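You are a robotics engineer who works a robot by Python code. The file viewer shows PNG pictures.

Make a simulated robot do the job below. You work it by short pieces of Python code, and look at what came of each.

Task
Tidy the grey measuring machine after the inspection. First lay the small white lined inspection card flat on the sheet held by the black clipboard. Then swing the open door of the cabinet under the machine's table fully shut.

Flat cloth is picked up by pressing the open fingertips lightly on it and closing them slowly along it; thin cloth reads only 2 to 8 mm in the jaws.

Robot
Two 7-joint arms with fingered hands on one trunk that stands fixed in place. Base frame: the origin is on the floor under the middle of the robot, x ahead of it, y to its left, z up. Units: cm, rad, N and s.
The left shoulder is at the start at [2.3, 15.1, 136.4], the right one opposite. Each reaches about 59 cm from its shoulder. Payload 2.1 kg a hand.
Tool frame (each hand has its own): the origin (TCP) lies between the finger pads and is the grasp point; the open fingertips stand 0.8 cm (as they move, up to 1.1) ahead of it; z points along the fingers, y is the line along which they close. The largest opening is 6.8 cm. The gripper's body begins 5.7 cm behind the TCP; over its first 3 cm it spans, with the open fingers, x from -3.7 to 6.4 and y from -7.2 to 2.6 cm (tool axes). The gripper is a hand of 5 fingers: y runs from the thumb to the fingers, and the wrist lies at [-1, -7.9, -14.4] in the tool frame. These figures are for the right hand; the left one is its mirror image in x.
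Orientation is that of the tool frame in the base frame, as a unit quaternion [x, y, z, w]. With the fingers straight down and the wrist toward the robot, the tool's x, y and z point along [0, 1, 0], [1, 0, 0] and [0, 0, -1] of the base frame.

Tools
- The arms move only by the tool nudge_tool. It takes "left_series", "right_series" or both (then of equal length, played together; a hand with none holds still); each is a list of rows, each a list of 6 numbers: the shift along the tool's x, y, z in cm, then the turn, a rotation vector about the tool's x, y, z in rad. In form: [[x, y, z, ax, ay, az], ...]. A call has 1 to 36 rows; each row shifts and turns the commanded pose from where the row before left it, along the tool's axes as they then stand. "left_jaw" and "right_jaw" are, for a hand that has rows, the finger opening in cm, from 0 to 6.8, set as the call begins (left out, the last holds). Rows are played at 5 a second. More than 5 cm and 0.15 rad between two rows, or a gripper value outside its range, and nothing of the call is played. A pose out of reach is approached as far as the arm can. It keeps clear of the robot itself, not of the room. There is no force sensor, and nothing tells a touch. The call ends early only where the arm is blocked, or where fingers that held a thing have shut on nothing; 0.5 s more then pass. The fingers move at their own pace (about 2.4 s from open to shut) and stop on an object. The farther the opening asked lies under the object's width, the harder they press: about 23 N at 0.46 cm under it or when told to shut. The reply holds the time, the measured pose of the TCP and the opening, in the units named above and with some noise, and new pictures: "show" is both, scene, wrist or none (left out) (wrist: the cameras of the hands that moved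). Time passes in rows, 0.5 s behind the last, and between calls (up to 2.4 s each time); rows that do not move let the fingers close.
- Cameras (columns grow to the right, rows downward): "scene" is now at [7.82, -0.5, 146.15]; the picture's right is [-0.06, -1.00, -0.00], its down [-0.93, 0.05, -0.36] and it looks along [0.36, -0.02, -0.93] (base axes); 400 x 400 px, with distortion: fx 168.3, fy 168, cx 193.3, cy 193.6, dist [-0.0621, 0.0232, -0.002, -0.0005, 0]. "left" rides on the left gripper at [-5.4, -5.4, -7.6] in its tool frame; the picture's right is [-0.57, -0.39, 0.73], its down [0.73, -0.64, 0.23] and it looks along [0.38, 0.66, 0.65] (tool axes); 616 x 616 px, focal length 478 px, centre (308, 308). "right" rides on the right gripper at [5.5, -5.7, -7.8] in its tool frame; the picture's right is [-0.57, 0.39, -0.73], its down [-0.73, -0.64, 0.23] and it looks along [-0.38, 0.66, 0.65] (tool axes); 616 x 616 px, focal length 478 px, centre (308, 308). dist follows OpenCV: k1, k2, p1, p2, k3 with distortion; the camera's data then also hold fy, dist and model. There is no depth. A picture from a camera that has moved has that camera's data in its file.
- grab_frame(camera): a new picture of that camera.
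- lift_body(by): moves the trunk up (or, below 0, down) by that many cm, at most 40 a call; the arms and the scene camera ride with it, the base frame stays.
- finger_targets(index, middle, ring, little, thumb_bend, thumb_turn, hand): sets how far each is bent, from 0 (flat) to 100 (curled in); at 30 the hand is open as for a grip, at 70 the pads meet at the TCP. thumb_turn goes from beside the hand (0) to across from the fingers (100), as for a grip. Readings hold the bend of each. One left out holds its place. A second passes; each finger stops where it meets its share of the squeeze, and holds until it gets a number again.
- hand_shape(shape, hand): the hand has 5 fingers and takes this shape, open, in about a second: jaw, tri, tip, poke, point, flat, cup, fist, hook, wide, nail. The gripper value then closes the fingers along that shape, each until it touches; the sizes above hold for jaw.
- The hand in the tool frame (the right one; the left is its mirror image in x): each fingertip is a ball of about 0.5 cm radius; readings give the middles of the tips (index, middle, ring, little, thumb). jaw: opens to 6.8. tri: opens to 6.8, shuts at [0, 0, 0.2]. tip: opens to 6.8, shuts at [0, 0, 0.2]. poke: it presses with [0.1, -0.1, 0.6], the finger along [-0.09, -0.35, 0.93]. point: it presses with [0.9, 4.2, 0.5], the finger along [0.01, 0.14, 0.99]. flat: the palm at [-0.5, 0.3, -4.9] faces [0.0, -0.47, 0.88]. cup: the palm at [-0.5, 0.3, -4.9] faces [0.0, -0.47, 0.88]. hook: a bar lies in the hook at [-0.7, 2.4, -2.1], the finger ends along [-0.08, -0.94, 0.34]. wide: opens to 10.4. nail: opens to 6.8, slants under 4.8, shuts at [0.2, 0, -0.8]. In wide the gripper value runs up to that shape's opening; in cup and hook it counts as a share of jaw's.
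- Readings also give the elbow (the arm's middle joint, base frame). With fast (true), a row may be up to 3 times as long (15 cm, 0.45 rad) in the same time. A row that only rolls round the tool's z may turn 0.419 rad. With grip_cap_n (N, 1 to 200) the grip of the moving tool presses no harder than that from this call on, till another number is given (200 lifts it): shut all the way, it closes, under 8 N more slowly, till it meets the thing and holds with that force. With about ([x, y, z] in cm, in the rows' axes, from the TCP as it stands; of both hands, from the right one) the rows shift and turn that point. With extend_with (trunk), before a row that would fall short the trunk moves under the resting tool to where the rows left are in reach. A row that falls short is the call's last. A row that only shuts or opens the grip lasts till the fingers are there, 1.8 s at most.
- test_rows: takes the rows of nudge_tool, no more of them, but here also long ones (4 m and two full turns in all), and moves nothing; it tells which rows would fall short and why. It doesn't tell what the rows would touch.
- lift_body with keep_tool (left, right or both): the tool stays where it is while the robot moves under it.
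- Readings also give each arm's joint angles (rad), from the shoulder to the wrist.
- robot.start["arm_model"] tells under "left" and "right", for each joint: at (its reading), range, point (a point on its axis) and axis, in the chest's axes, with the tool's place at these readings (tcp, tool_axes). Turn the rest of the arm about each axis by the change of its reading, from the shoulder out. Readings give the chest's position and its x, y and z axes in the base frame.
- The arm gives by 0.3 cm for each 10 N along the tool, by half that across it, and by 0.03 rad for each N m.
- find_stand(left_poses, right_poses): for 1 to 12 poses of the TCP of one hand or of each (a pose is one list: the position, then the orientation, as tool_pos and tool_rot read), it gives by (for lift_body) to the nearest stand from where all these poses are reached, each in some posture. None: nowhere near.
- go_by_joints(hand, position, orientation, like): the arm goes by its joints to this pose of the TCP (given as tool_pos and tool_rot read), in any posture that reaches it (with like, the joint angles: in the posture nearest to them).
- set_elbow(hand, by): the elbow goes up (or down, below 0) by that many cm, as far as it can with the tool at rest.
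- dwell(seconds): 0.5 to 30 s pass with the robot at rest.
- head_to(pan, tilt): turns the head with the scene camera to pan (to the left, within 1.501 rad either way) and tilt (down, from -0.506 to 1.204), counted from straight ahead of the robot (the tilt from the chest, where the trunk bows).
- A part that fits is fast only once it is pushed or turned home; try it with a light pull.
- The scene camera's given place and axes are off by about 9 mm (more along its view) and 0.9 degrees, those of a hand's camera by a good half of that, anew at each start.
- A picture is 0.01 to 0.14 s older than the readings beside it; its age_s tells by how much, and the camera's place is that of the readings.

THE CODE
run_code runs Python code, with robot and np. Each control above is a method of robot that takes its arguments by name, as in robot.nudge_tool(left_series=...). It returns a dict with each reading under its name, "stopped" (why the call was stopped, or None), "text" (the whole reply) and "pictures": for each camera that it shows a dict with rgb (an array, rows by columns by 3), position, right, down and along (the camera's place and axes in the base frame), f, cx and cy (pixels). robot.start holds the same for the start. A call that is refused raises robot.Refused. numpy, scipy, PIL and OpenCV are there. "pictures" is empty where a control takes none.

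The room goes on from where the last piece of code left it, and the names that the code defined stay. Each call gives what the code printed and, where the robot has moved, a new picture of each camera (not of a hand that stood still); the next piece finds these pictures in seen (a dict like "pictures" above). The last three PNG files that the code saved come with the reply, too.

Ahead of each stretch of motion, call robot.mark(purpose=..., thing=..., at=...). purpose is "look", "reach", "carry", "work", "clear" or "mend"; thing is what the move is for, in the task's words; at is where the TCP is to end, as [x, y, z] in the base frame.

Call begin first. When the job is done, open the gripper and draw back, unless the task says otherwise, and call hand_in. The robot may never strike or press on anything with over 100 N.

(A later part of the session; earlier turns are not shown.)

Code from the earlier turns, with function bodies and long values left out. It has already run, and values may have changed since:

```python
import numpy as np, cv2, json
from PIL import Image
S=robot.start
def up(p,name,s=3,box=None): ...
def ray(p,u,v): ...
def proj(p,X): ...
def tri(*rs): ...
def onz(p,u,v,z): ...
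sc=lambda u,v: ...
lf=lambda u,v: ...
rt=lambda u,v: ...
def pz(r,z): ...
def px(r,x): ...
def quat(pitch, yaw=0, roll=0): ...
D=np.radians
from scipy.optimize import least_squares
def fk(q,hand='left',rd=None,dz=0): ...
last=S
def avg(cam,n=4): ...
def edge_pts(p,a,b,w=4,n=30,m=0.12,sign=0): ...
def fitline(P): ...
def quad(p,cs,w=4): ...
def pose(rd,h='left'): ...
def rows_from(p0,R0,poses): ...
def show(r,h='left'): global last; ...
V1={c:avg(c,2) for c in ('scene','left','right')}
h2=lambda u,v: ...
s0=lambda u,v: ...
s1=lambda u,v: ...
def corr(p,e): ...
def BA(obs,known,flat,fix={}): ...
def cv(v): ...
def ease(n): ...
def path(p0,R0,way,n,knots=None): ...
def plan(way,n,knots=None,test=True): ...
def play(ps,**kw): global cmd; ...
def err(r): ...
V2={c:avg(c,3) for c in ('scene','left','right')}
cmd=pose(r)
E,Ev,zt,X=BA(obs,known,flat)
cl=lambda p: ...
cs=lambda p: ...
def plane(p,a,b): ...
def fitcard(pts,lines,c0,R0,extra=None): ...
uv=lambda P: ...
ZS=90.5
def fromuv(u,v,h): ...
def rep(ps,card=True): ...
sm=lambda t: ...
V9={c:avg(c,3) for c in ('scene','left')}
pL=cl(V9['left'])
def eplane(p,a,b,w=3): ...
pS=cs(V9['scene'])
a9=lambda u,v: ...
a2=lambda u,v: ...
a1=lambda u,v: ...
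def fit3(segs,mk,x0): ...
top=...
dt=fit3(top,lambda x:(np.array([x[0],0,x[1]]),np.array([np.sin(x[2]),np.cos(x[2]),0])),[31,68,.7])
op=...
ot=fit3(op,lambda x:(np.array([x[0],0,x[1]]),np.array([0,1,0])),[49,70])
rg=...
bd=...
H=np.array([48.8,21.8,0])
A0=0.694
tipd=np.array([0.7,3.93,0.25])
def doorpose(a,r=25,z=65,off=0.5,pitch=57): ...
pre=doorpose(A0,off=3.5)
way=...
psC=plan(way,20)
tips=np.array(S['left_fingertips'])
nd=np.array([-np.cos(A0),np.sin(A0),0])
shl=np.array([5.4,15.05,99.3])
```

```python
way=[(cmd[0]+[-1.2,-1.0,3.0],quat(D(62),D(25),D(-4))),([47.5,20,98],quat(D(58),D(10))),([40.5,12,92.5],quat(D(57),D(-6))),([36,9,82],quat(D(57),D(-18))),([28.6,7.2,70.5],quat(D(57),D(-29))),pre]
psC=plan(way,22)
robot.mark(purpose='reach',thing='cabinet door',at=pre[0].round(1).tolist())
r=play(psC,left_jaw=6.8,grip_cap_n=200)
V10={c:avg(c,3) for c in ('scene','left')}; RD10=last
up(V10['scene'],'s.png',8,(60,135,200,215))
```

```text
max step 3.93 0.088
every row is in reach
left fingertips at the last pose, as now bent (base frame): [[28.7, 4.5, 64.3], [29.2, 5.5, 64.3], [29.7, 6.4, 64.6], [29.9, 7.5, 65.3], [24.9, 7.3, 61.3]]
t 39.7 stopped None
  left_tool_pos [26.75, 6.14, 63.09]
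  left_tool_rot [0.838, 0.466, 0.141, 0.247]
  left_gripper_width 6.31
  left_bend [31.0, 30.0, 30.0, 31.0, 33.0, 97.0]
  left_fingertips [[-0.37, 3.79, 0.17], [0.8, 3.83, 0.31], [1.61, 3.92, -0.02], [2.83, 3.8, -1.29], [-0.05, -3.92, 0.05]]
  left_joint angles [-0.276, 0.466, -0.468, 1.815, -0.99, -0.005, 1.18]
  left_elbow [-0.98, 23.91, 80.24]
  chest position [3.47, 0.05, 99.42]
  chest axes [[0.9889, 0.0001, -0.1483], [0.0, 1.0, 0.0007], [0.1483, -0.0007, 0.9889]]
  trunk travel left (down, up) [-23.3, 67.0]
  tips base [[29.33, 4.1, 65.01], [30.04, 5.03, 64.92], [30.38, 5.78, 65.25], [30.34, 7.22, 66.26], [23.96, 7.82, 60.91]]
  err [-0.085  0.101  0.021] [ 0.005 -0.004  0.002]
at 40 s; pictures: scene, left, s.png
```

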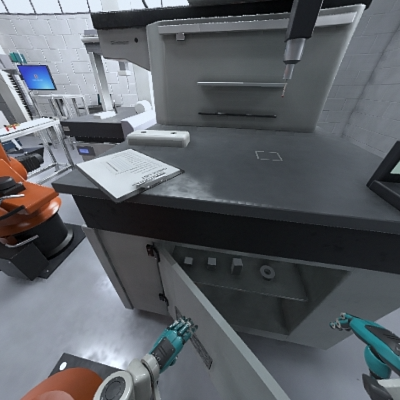

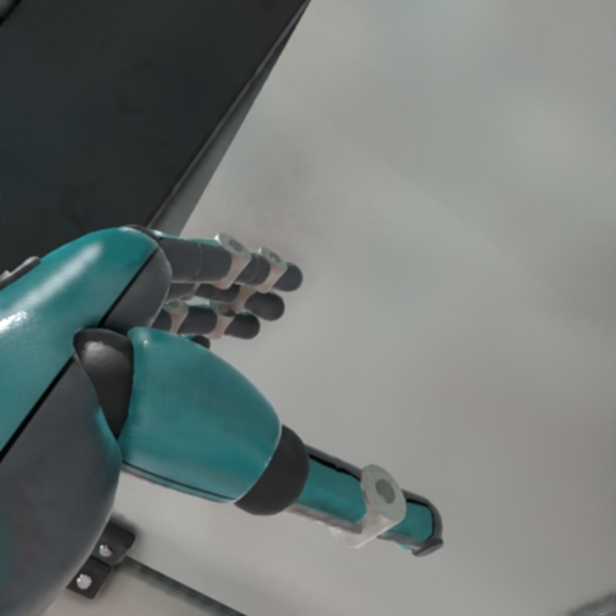

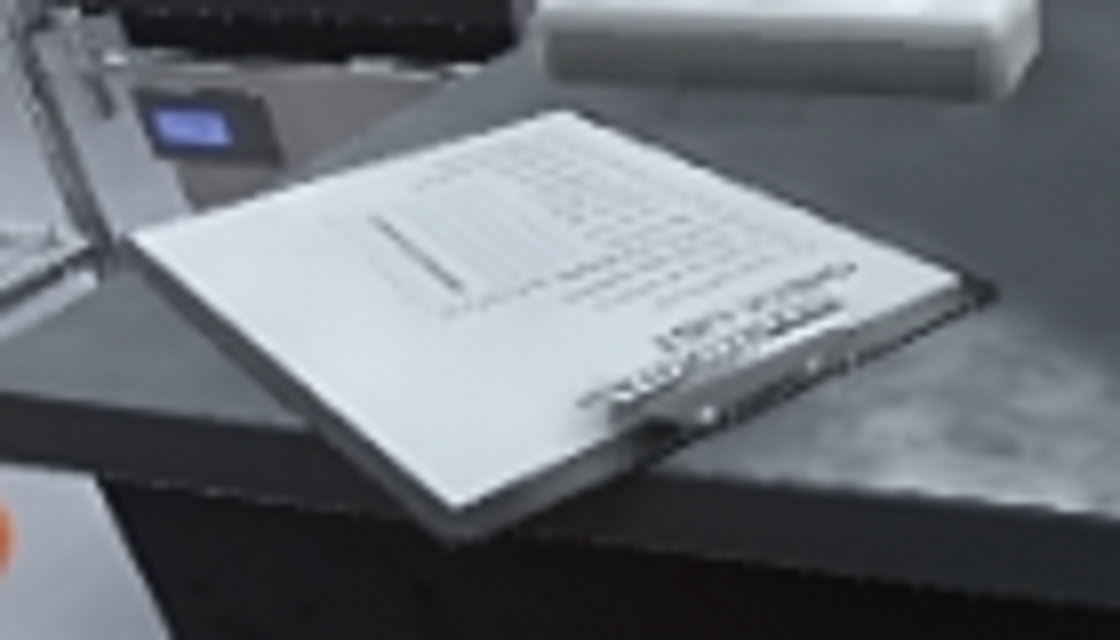

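```python
aE=-0.012
def arc(s):
    L_=3.0+25*(A0-aE);l=s*L_
    return doorpose(A0,off=3.5-l) if l<3 else doorpose(A0-(l-3)/25)
psD=[arc(s) for s in ease(28)]
print(robot.test_rows(left_series=rows_from(*cmd,psD))['text'])
robot.mark(purpose='work',thing='cabinet door',at=psD[-1][0].round(1).tolist())
r=play(psD)
V11={c:avg(c,3) for c in ('scene','left','right')}; RD11=last
up(V11['scene'],'s.png',5,(110,220,400,400));up(V11['right'],'r.png',2)
```

```text
every row is in reach
left fingertips at the last pose, as now bent (base frame): [[48.2, -4.2, 65.0], [48.5, -3.0, 64.9], [48.5, -2.0, 65.2], [47.9, -0.9, 66.2], [41.9, -2.7, 60.8]]
t 45.8 stopped None
  left_tool_pos [45.01, -3.38, 62.91]
  left_tool_rot [0.732, 0.619, 0.183, 0.219]
  left_gripper_width 6.26
  left_bend [31.0, 31.0, 33.0, 31.0, 33.0, 97.0]
  left_fingertips [[-0.37, 3.79, 0.17], [0.73, 3.75, 0.36], [1.85, 3.73, -0.02], [2.83, 3.8, -1.29], [-0.05, -3.92, 0.05]]
  left_joint angles [0.627, -0.099, -0.867, 0.759, -1.253, -0.497, 1.778]
  left_elbow [16.34, 11.07, 80.8]
  chest position [3.56, -0.21, 99.41]
  chest axes [[0.9889, 0.0002, -0.1484], [0.0, 1.0, 0.0016], [0.1484, -0.0016, 0.9889]]
  trunk travel left (down, up) [-23.3, 67.0]
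  tips base [[48.17, -4.28, 64.84], [48.42, -3.21, 64.66], [48.39, -2.07, 64.96], [47.93, -0.99, 66.06], [41.79, -2.89, 60.72]]
  err [-0.089 -0.059 -0.159] [-0.004 -0.002  0.   ]
at 46 s; pictures: scene, left, s.png, r.png
```

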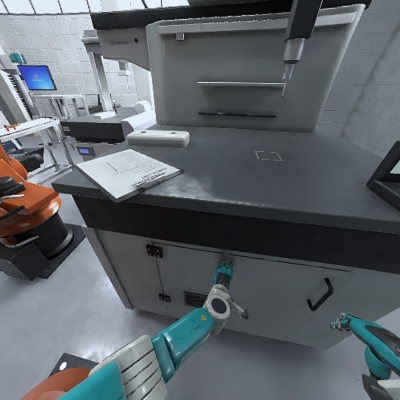

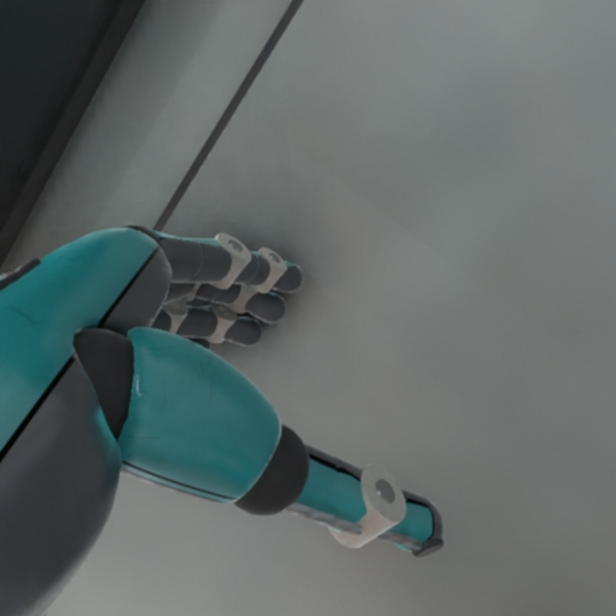

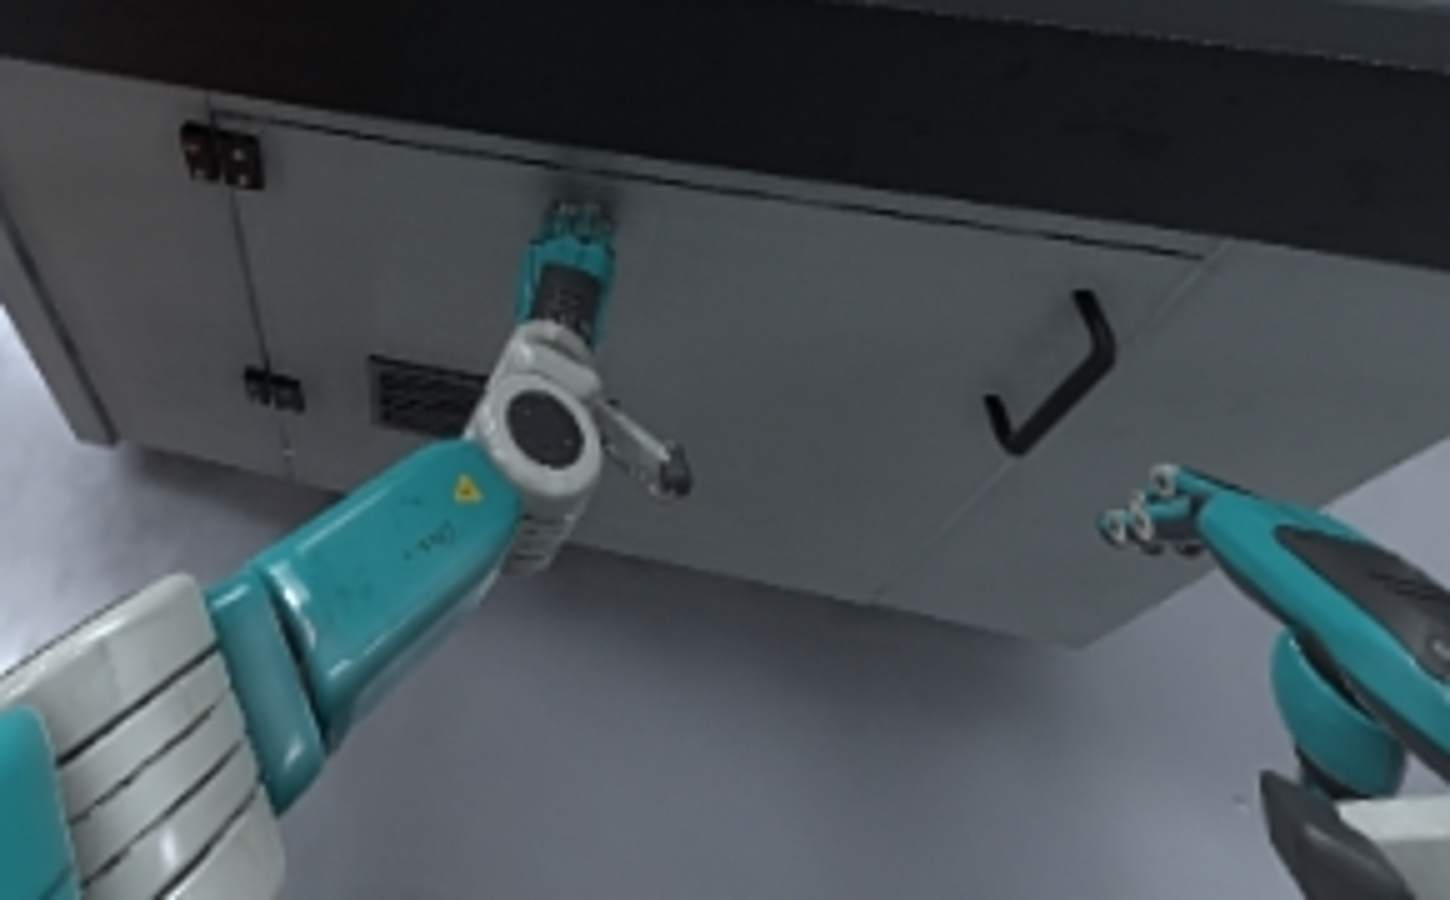

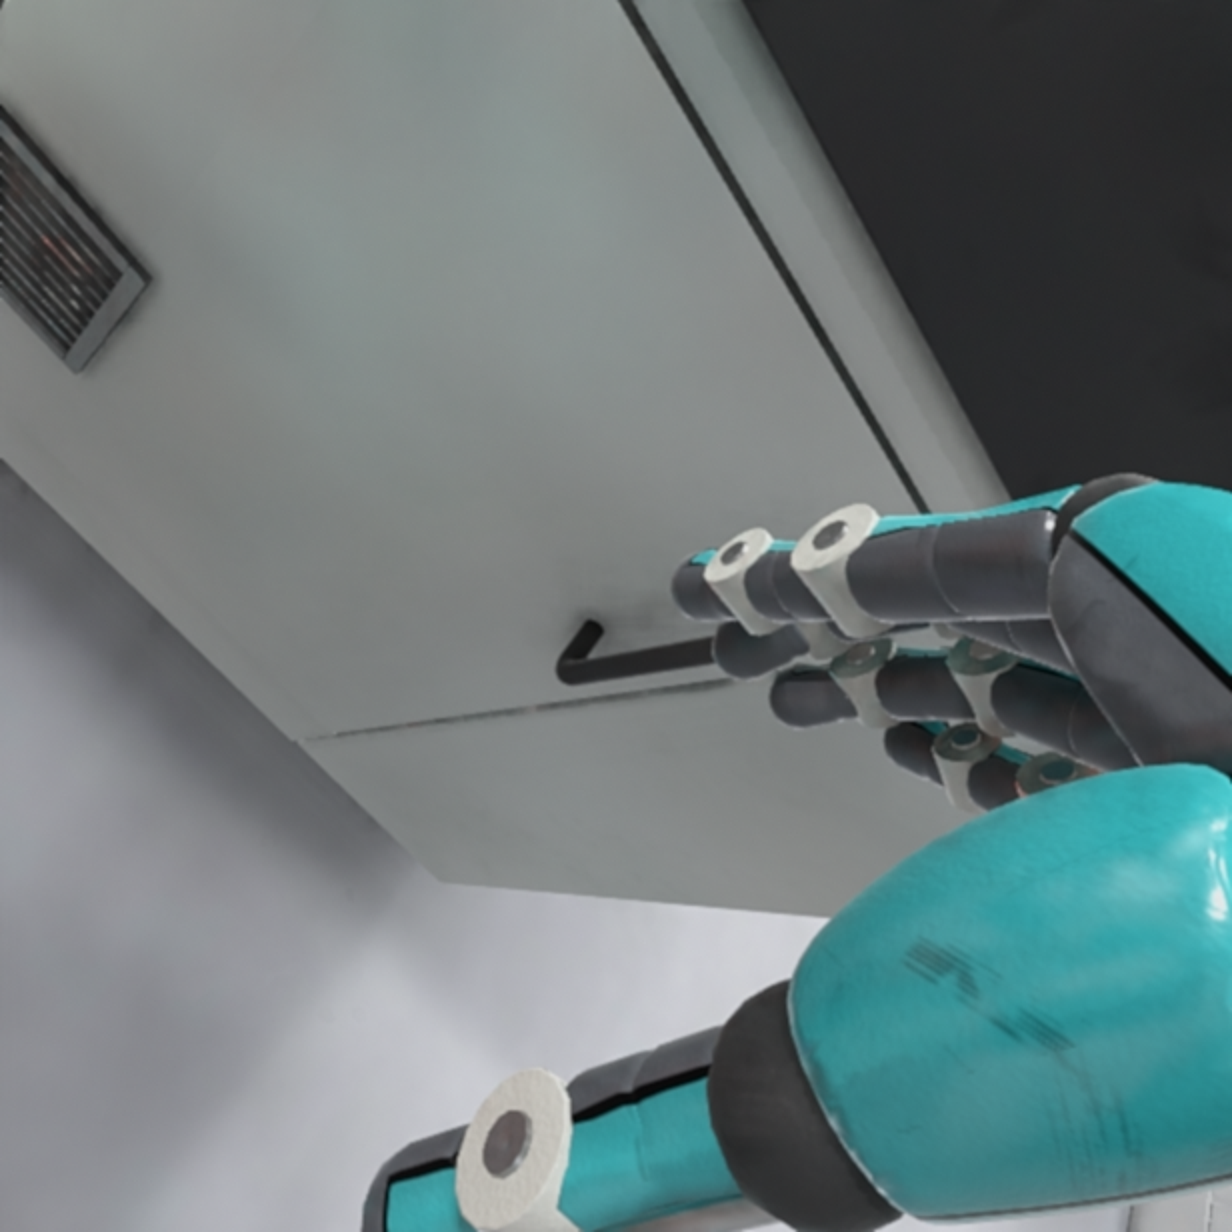

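```python
tgt=cmd[0]+[0.6,0,0]
robot.mark(purpose='work',thing='cabinet door',at=tgt.round(1).tolist())
r=play(plan([(tgt,cmd[1])],3))
V12={c:avg(c,3) for c in ('scene','left','right')}; RD12=last
def crop(p,b,s): return cv2.resize(np.clip(p['rgb'][b[1]:b[3],b[0]:b[2]]*1.4,0,255).astype(np.uint8),None,fx=s,fy=s,interpolation=cv2.INTER_CUBIC)
Image.fromarray(np.vstack([crop(v['right'],(110,300,380,400),5) for v in (V2,V11,V12)])).save('r.png')
```

```text
max step 0.27 0.0
every row is in reach
left fingertips at the last pose, as now bent (base frame): [[48.8, -4.2, 65.0], [49.0, -3.1, 64.8], [49.0, -2.0, 65.1], [48.5, -0.9, 66.2], [42.5, -2.7, 60.8]]
t 46.9 stopped None
  left_tool_pos [45.1, -3.36, 63.08]
  left_tool_rot [0.73, 0.619, 0.188, 0.221]
  left_gripper_width 6.11
  left_bend [33.0, 35.0, 36.0, 31.0, 33.0, 97.0]
  left_fingertips [[-0.35, 3.58, 0.23], [0.64, 3.52, 0.25], [1.8, 3.34, 0.1], [2.83, 3.8, -1.29], [-0.05, -3.92, 0.05]]
  left_joint angles [0.695, -0.112, -0.988, 0.66, -1.239, -0.534, 1.909]
  left_elbow [17.81, 10.63, 81.63]
  chest position [3.22, -0.17, 99.53]
  chest axes [[0.9895, 0.0002, -0.1447], [-0.0001, 1.0, 0.0011], [0.1447, -0.0011, 0.9895]]
  trunk travel left (down, up) [-23.3, 67.0]
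  tips base [[48.11, -4.21, 64.88], [48.23, -3.23, 64.83], [48.19, -2.05, 64.85], [47.97, -0.97, 66.27], [41.9, -2.88, 60.86]]
  err [-0.599 -0.039  0.011] [-0.001 -0.013  0.004]
at 48 s; pictures: scene, r.png
```

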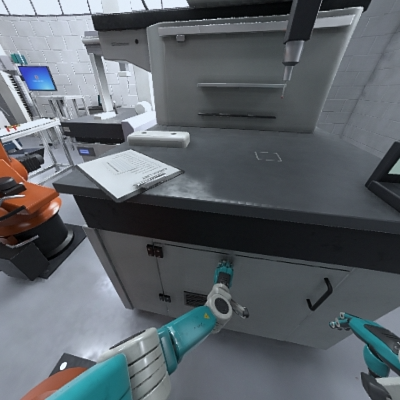

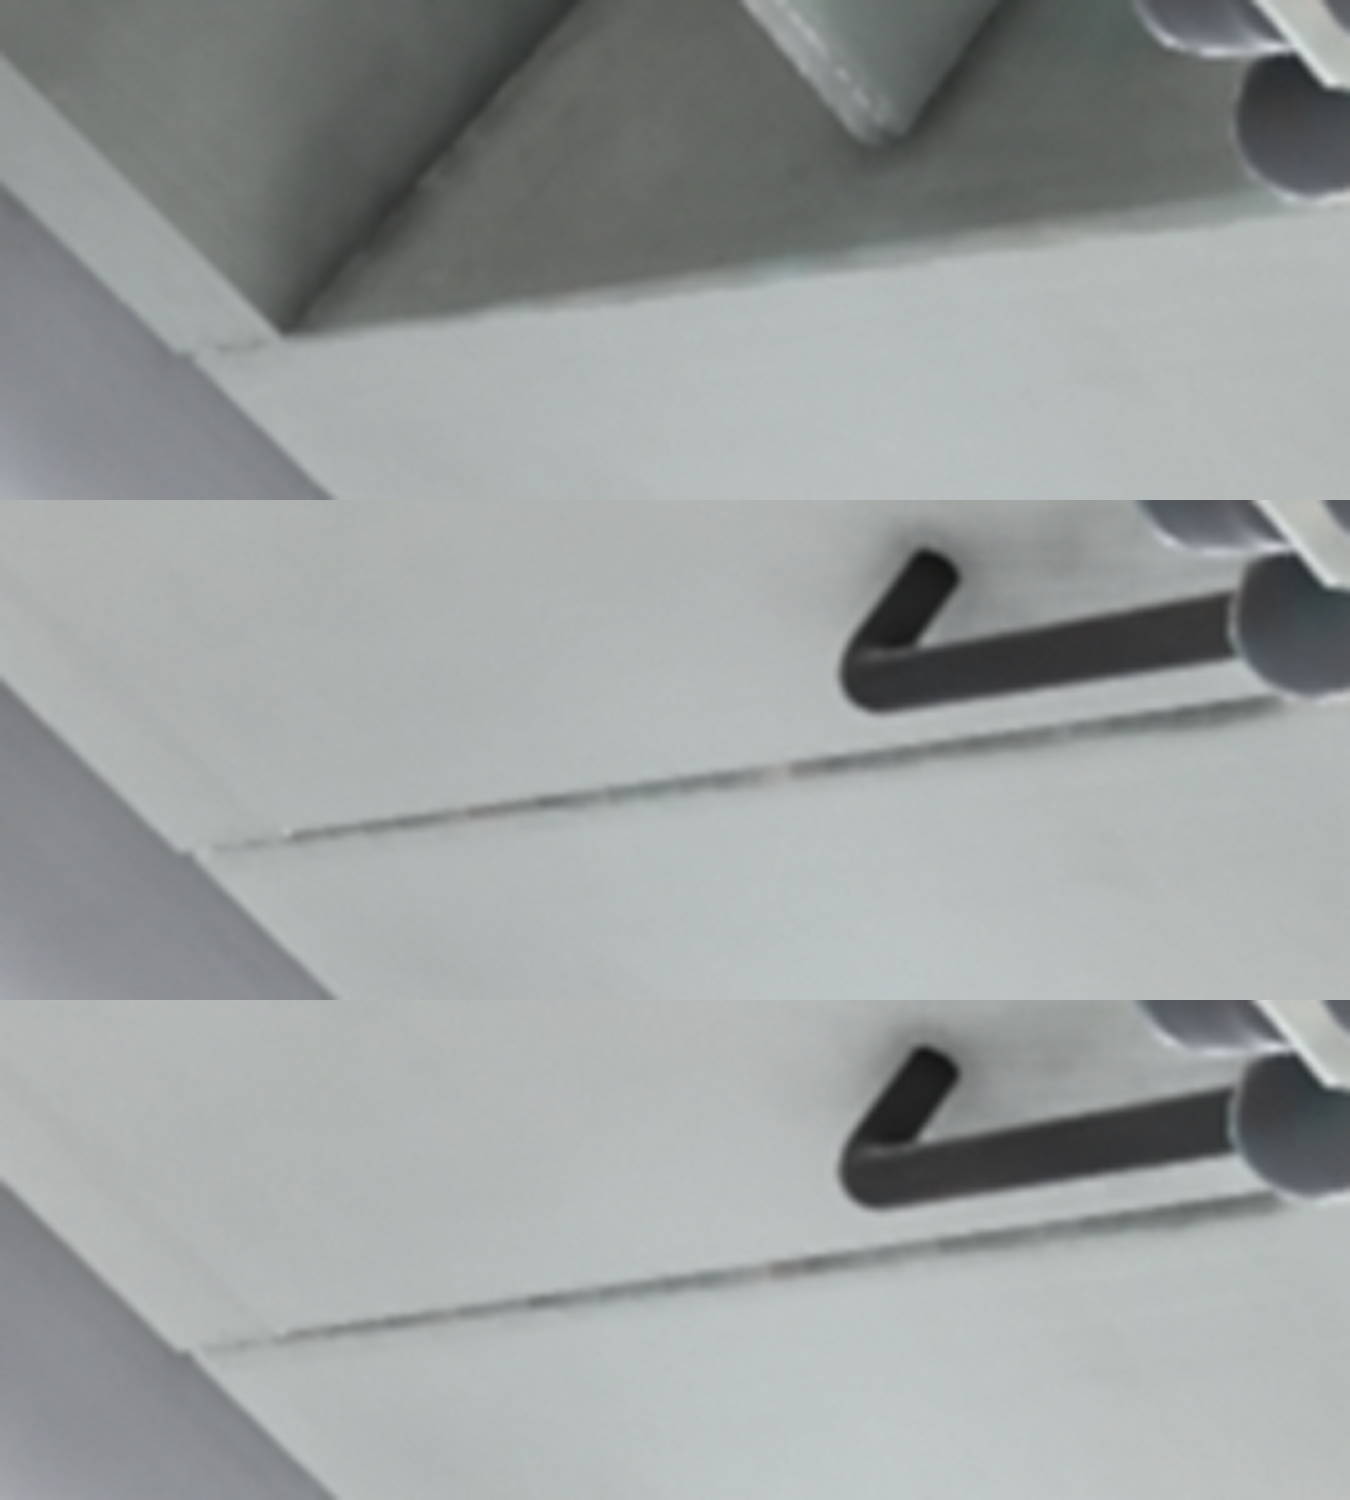

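```python
end=np.array([31,3,70.])
robot.mark(purpose='clear',thing='cabinet door',at=end.tolist())
r=play(plan([(cmd[0]+[-2.5,0.4,0.3],cmd[1]),(end,quat(D(60),D(-10)))],8))
V13={c:avg(c,3) for c in ('scene','left','right')}
Image.fromarray(np.vstack([crop(v['right'],(110,300,380,400),5) for v in (V12,V13)])).save('r.png')
up(V13['scene'],'s.png',4,(40,110,400,380))
```

```text
max step 3.01 0.013
every row is in reach
left fingertips at the last pose, as now bent (base frame): [[34.1, 2.1, 71.6], [34.2, 3.3, 71.4], [34.2, 4.4, 71.6], [34.0, 5.4, 73.0], [27.6, 3.7, 67.9]]
t 49.6 stopped None
  left_tool_pos [30.74, 2.87, 70.1]
  left_tool_rot [0.74, 0.62, 0.168, 0.199]
  left_gripper_width 6.47
  left_bend [30.0, 30.0, 30.0, 31.0, 34.0, 97.0]
  left_fingertips [[-0.42, 3.79, 0.29], [0.65, 3.87, 0.15], [1.81, 3.93, -0.05], [2.83, 3.8, -1.29], [-0.05, -3.92, 0.05]]
  left_joint angles [0.162, 0.524, -1.005, 2.112, -0.747, -1.018, 1.187]
  left_elbow [7.04, 24.12, 79.03]
  chest position [3.5, -0.07, 99.5]
  chest axes [[0.9889, 0.0001, -0.1486], [0.0, 1.0, 0.0008], [0.1486, -0.0008, 0.9889]]
  trunk travel left (down, up) [-23.3, 67.0]
  tips base [[34.04, 1.86, 71.75], [34.22, 2.91, 71.92], [34.38, 4.06, 72.12], [33.83, 5.19, 73.13], [27.42, 3.41, 68.09]]
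  err [-0.26 -0.13  0.1 ] [ 0.001 -0.004 -0.001]
at 50 s; pictures: scene, left, r.png, s.png
```

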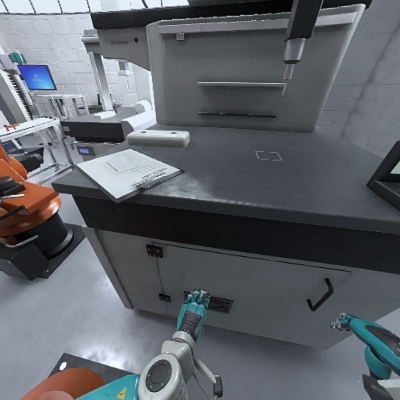

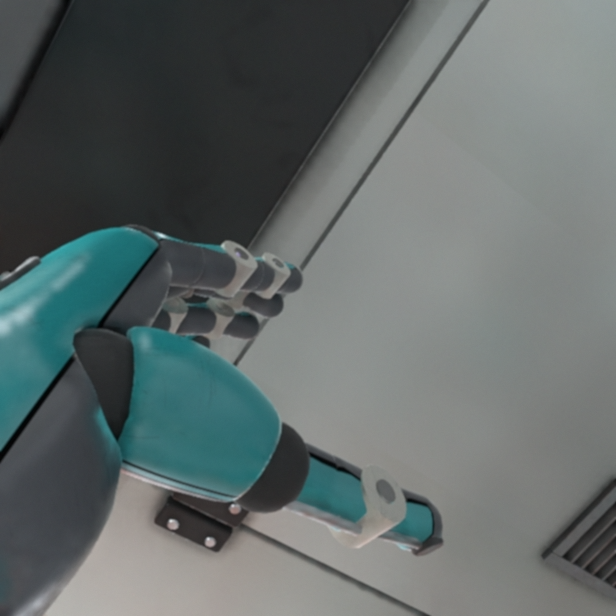

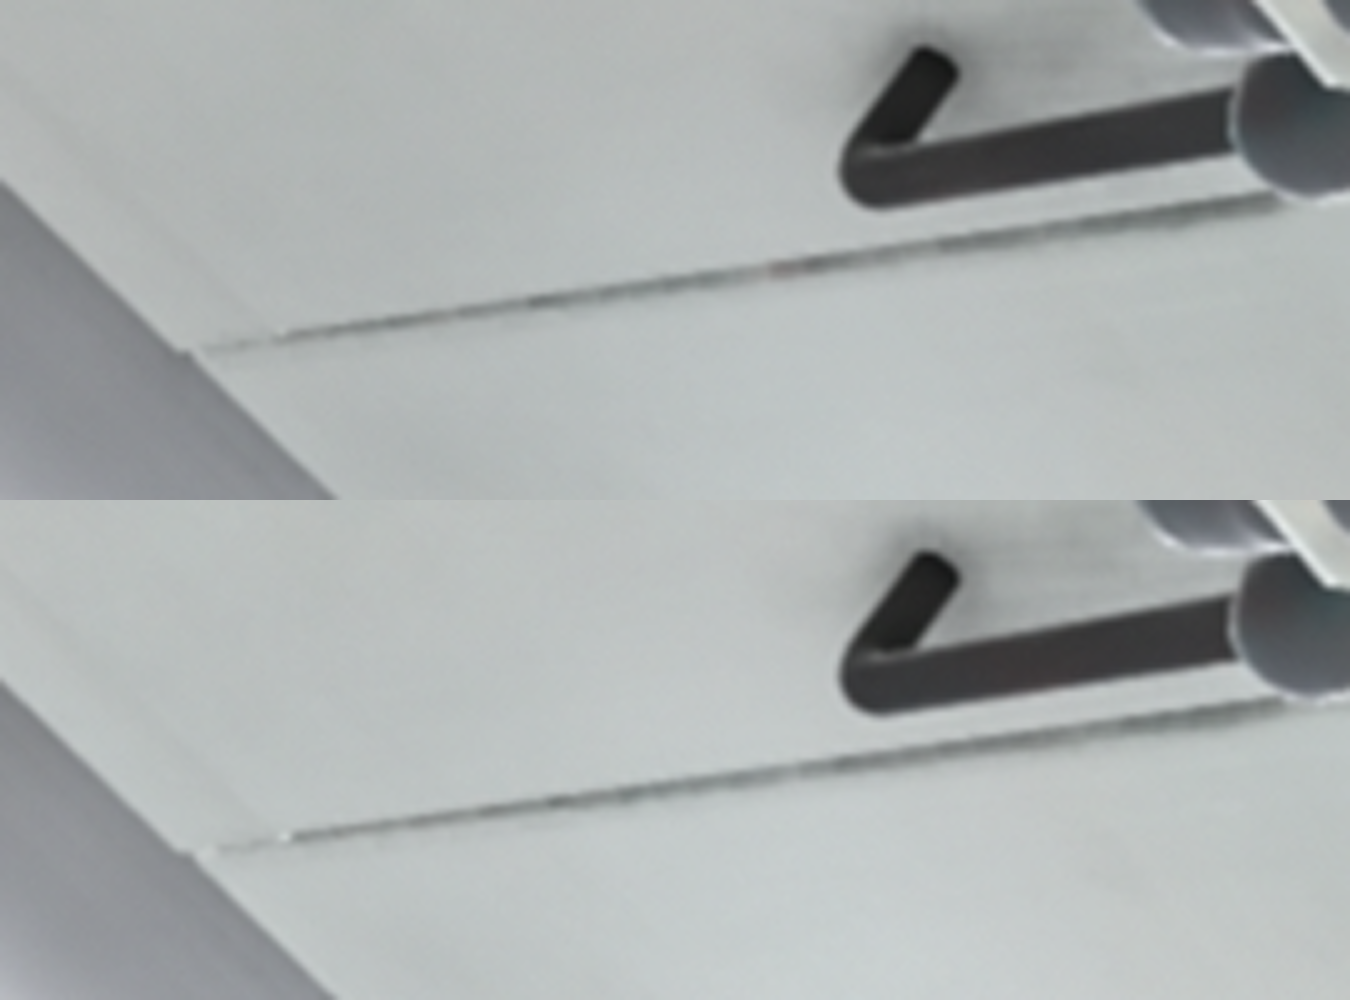

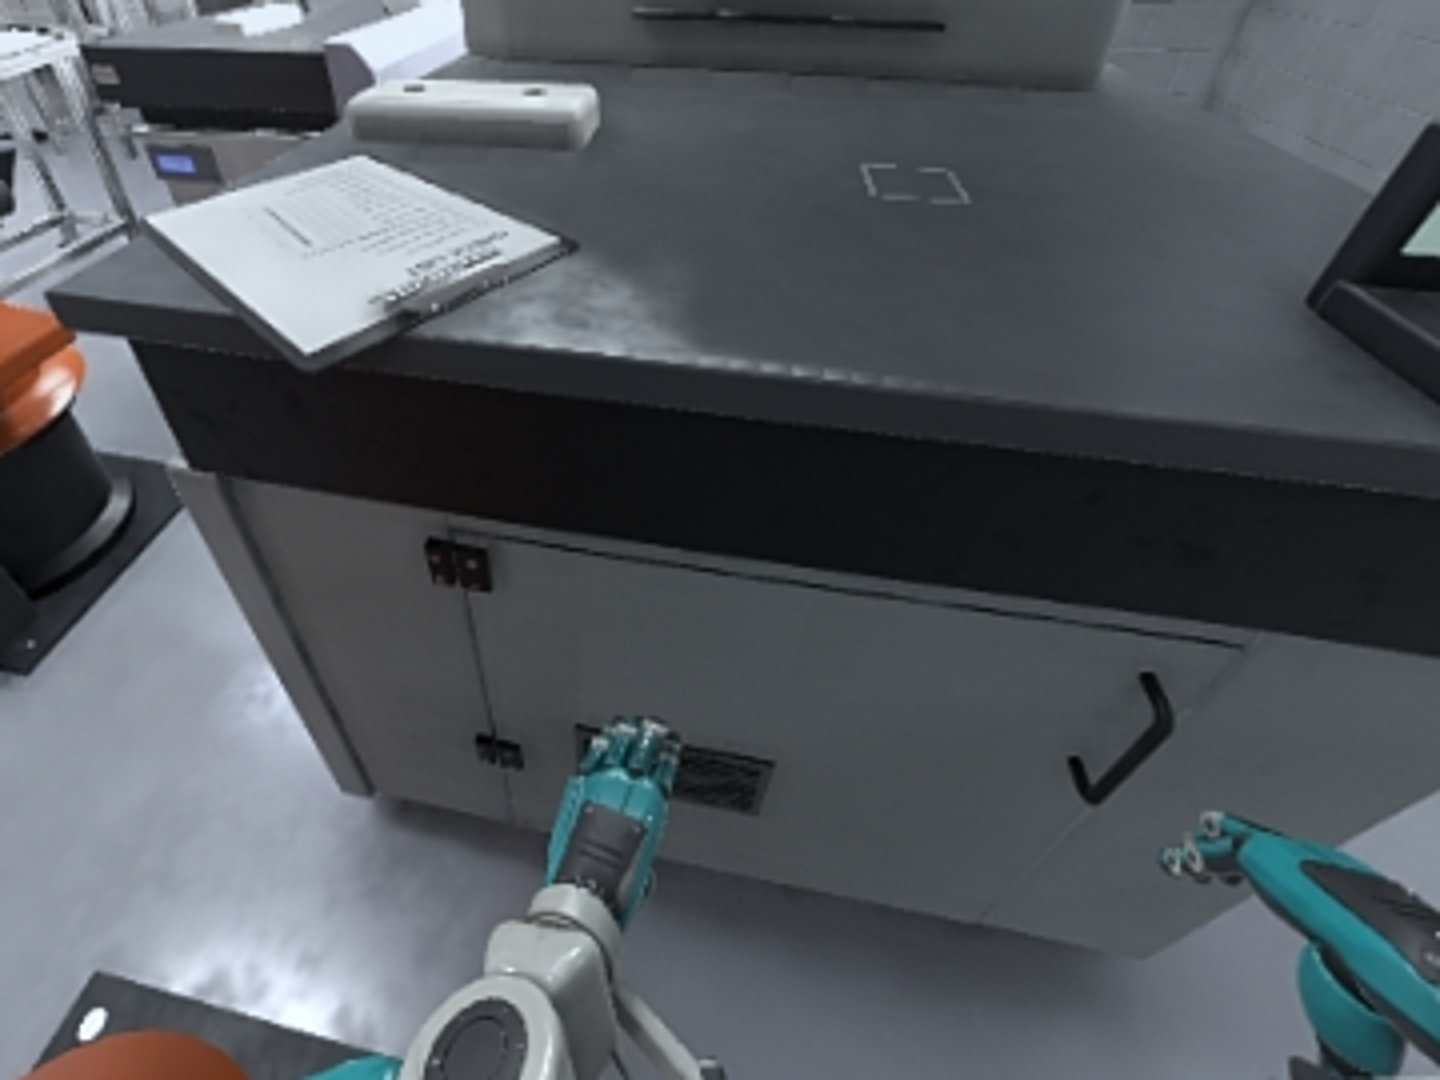

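Request:
hand_in()

```text
Handed in.
```

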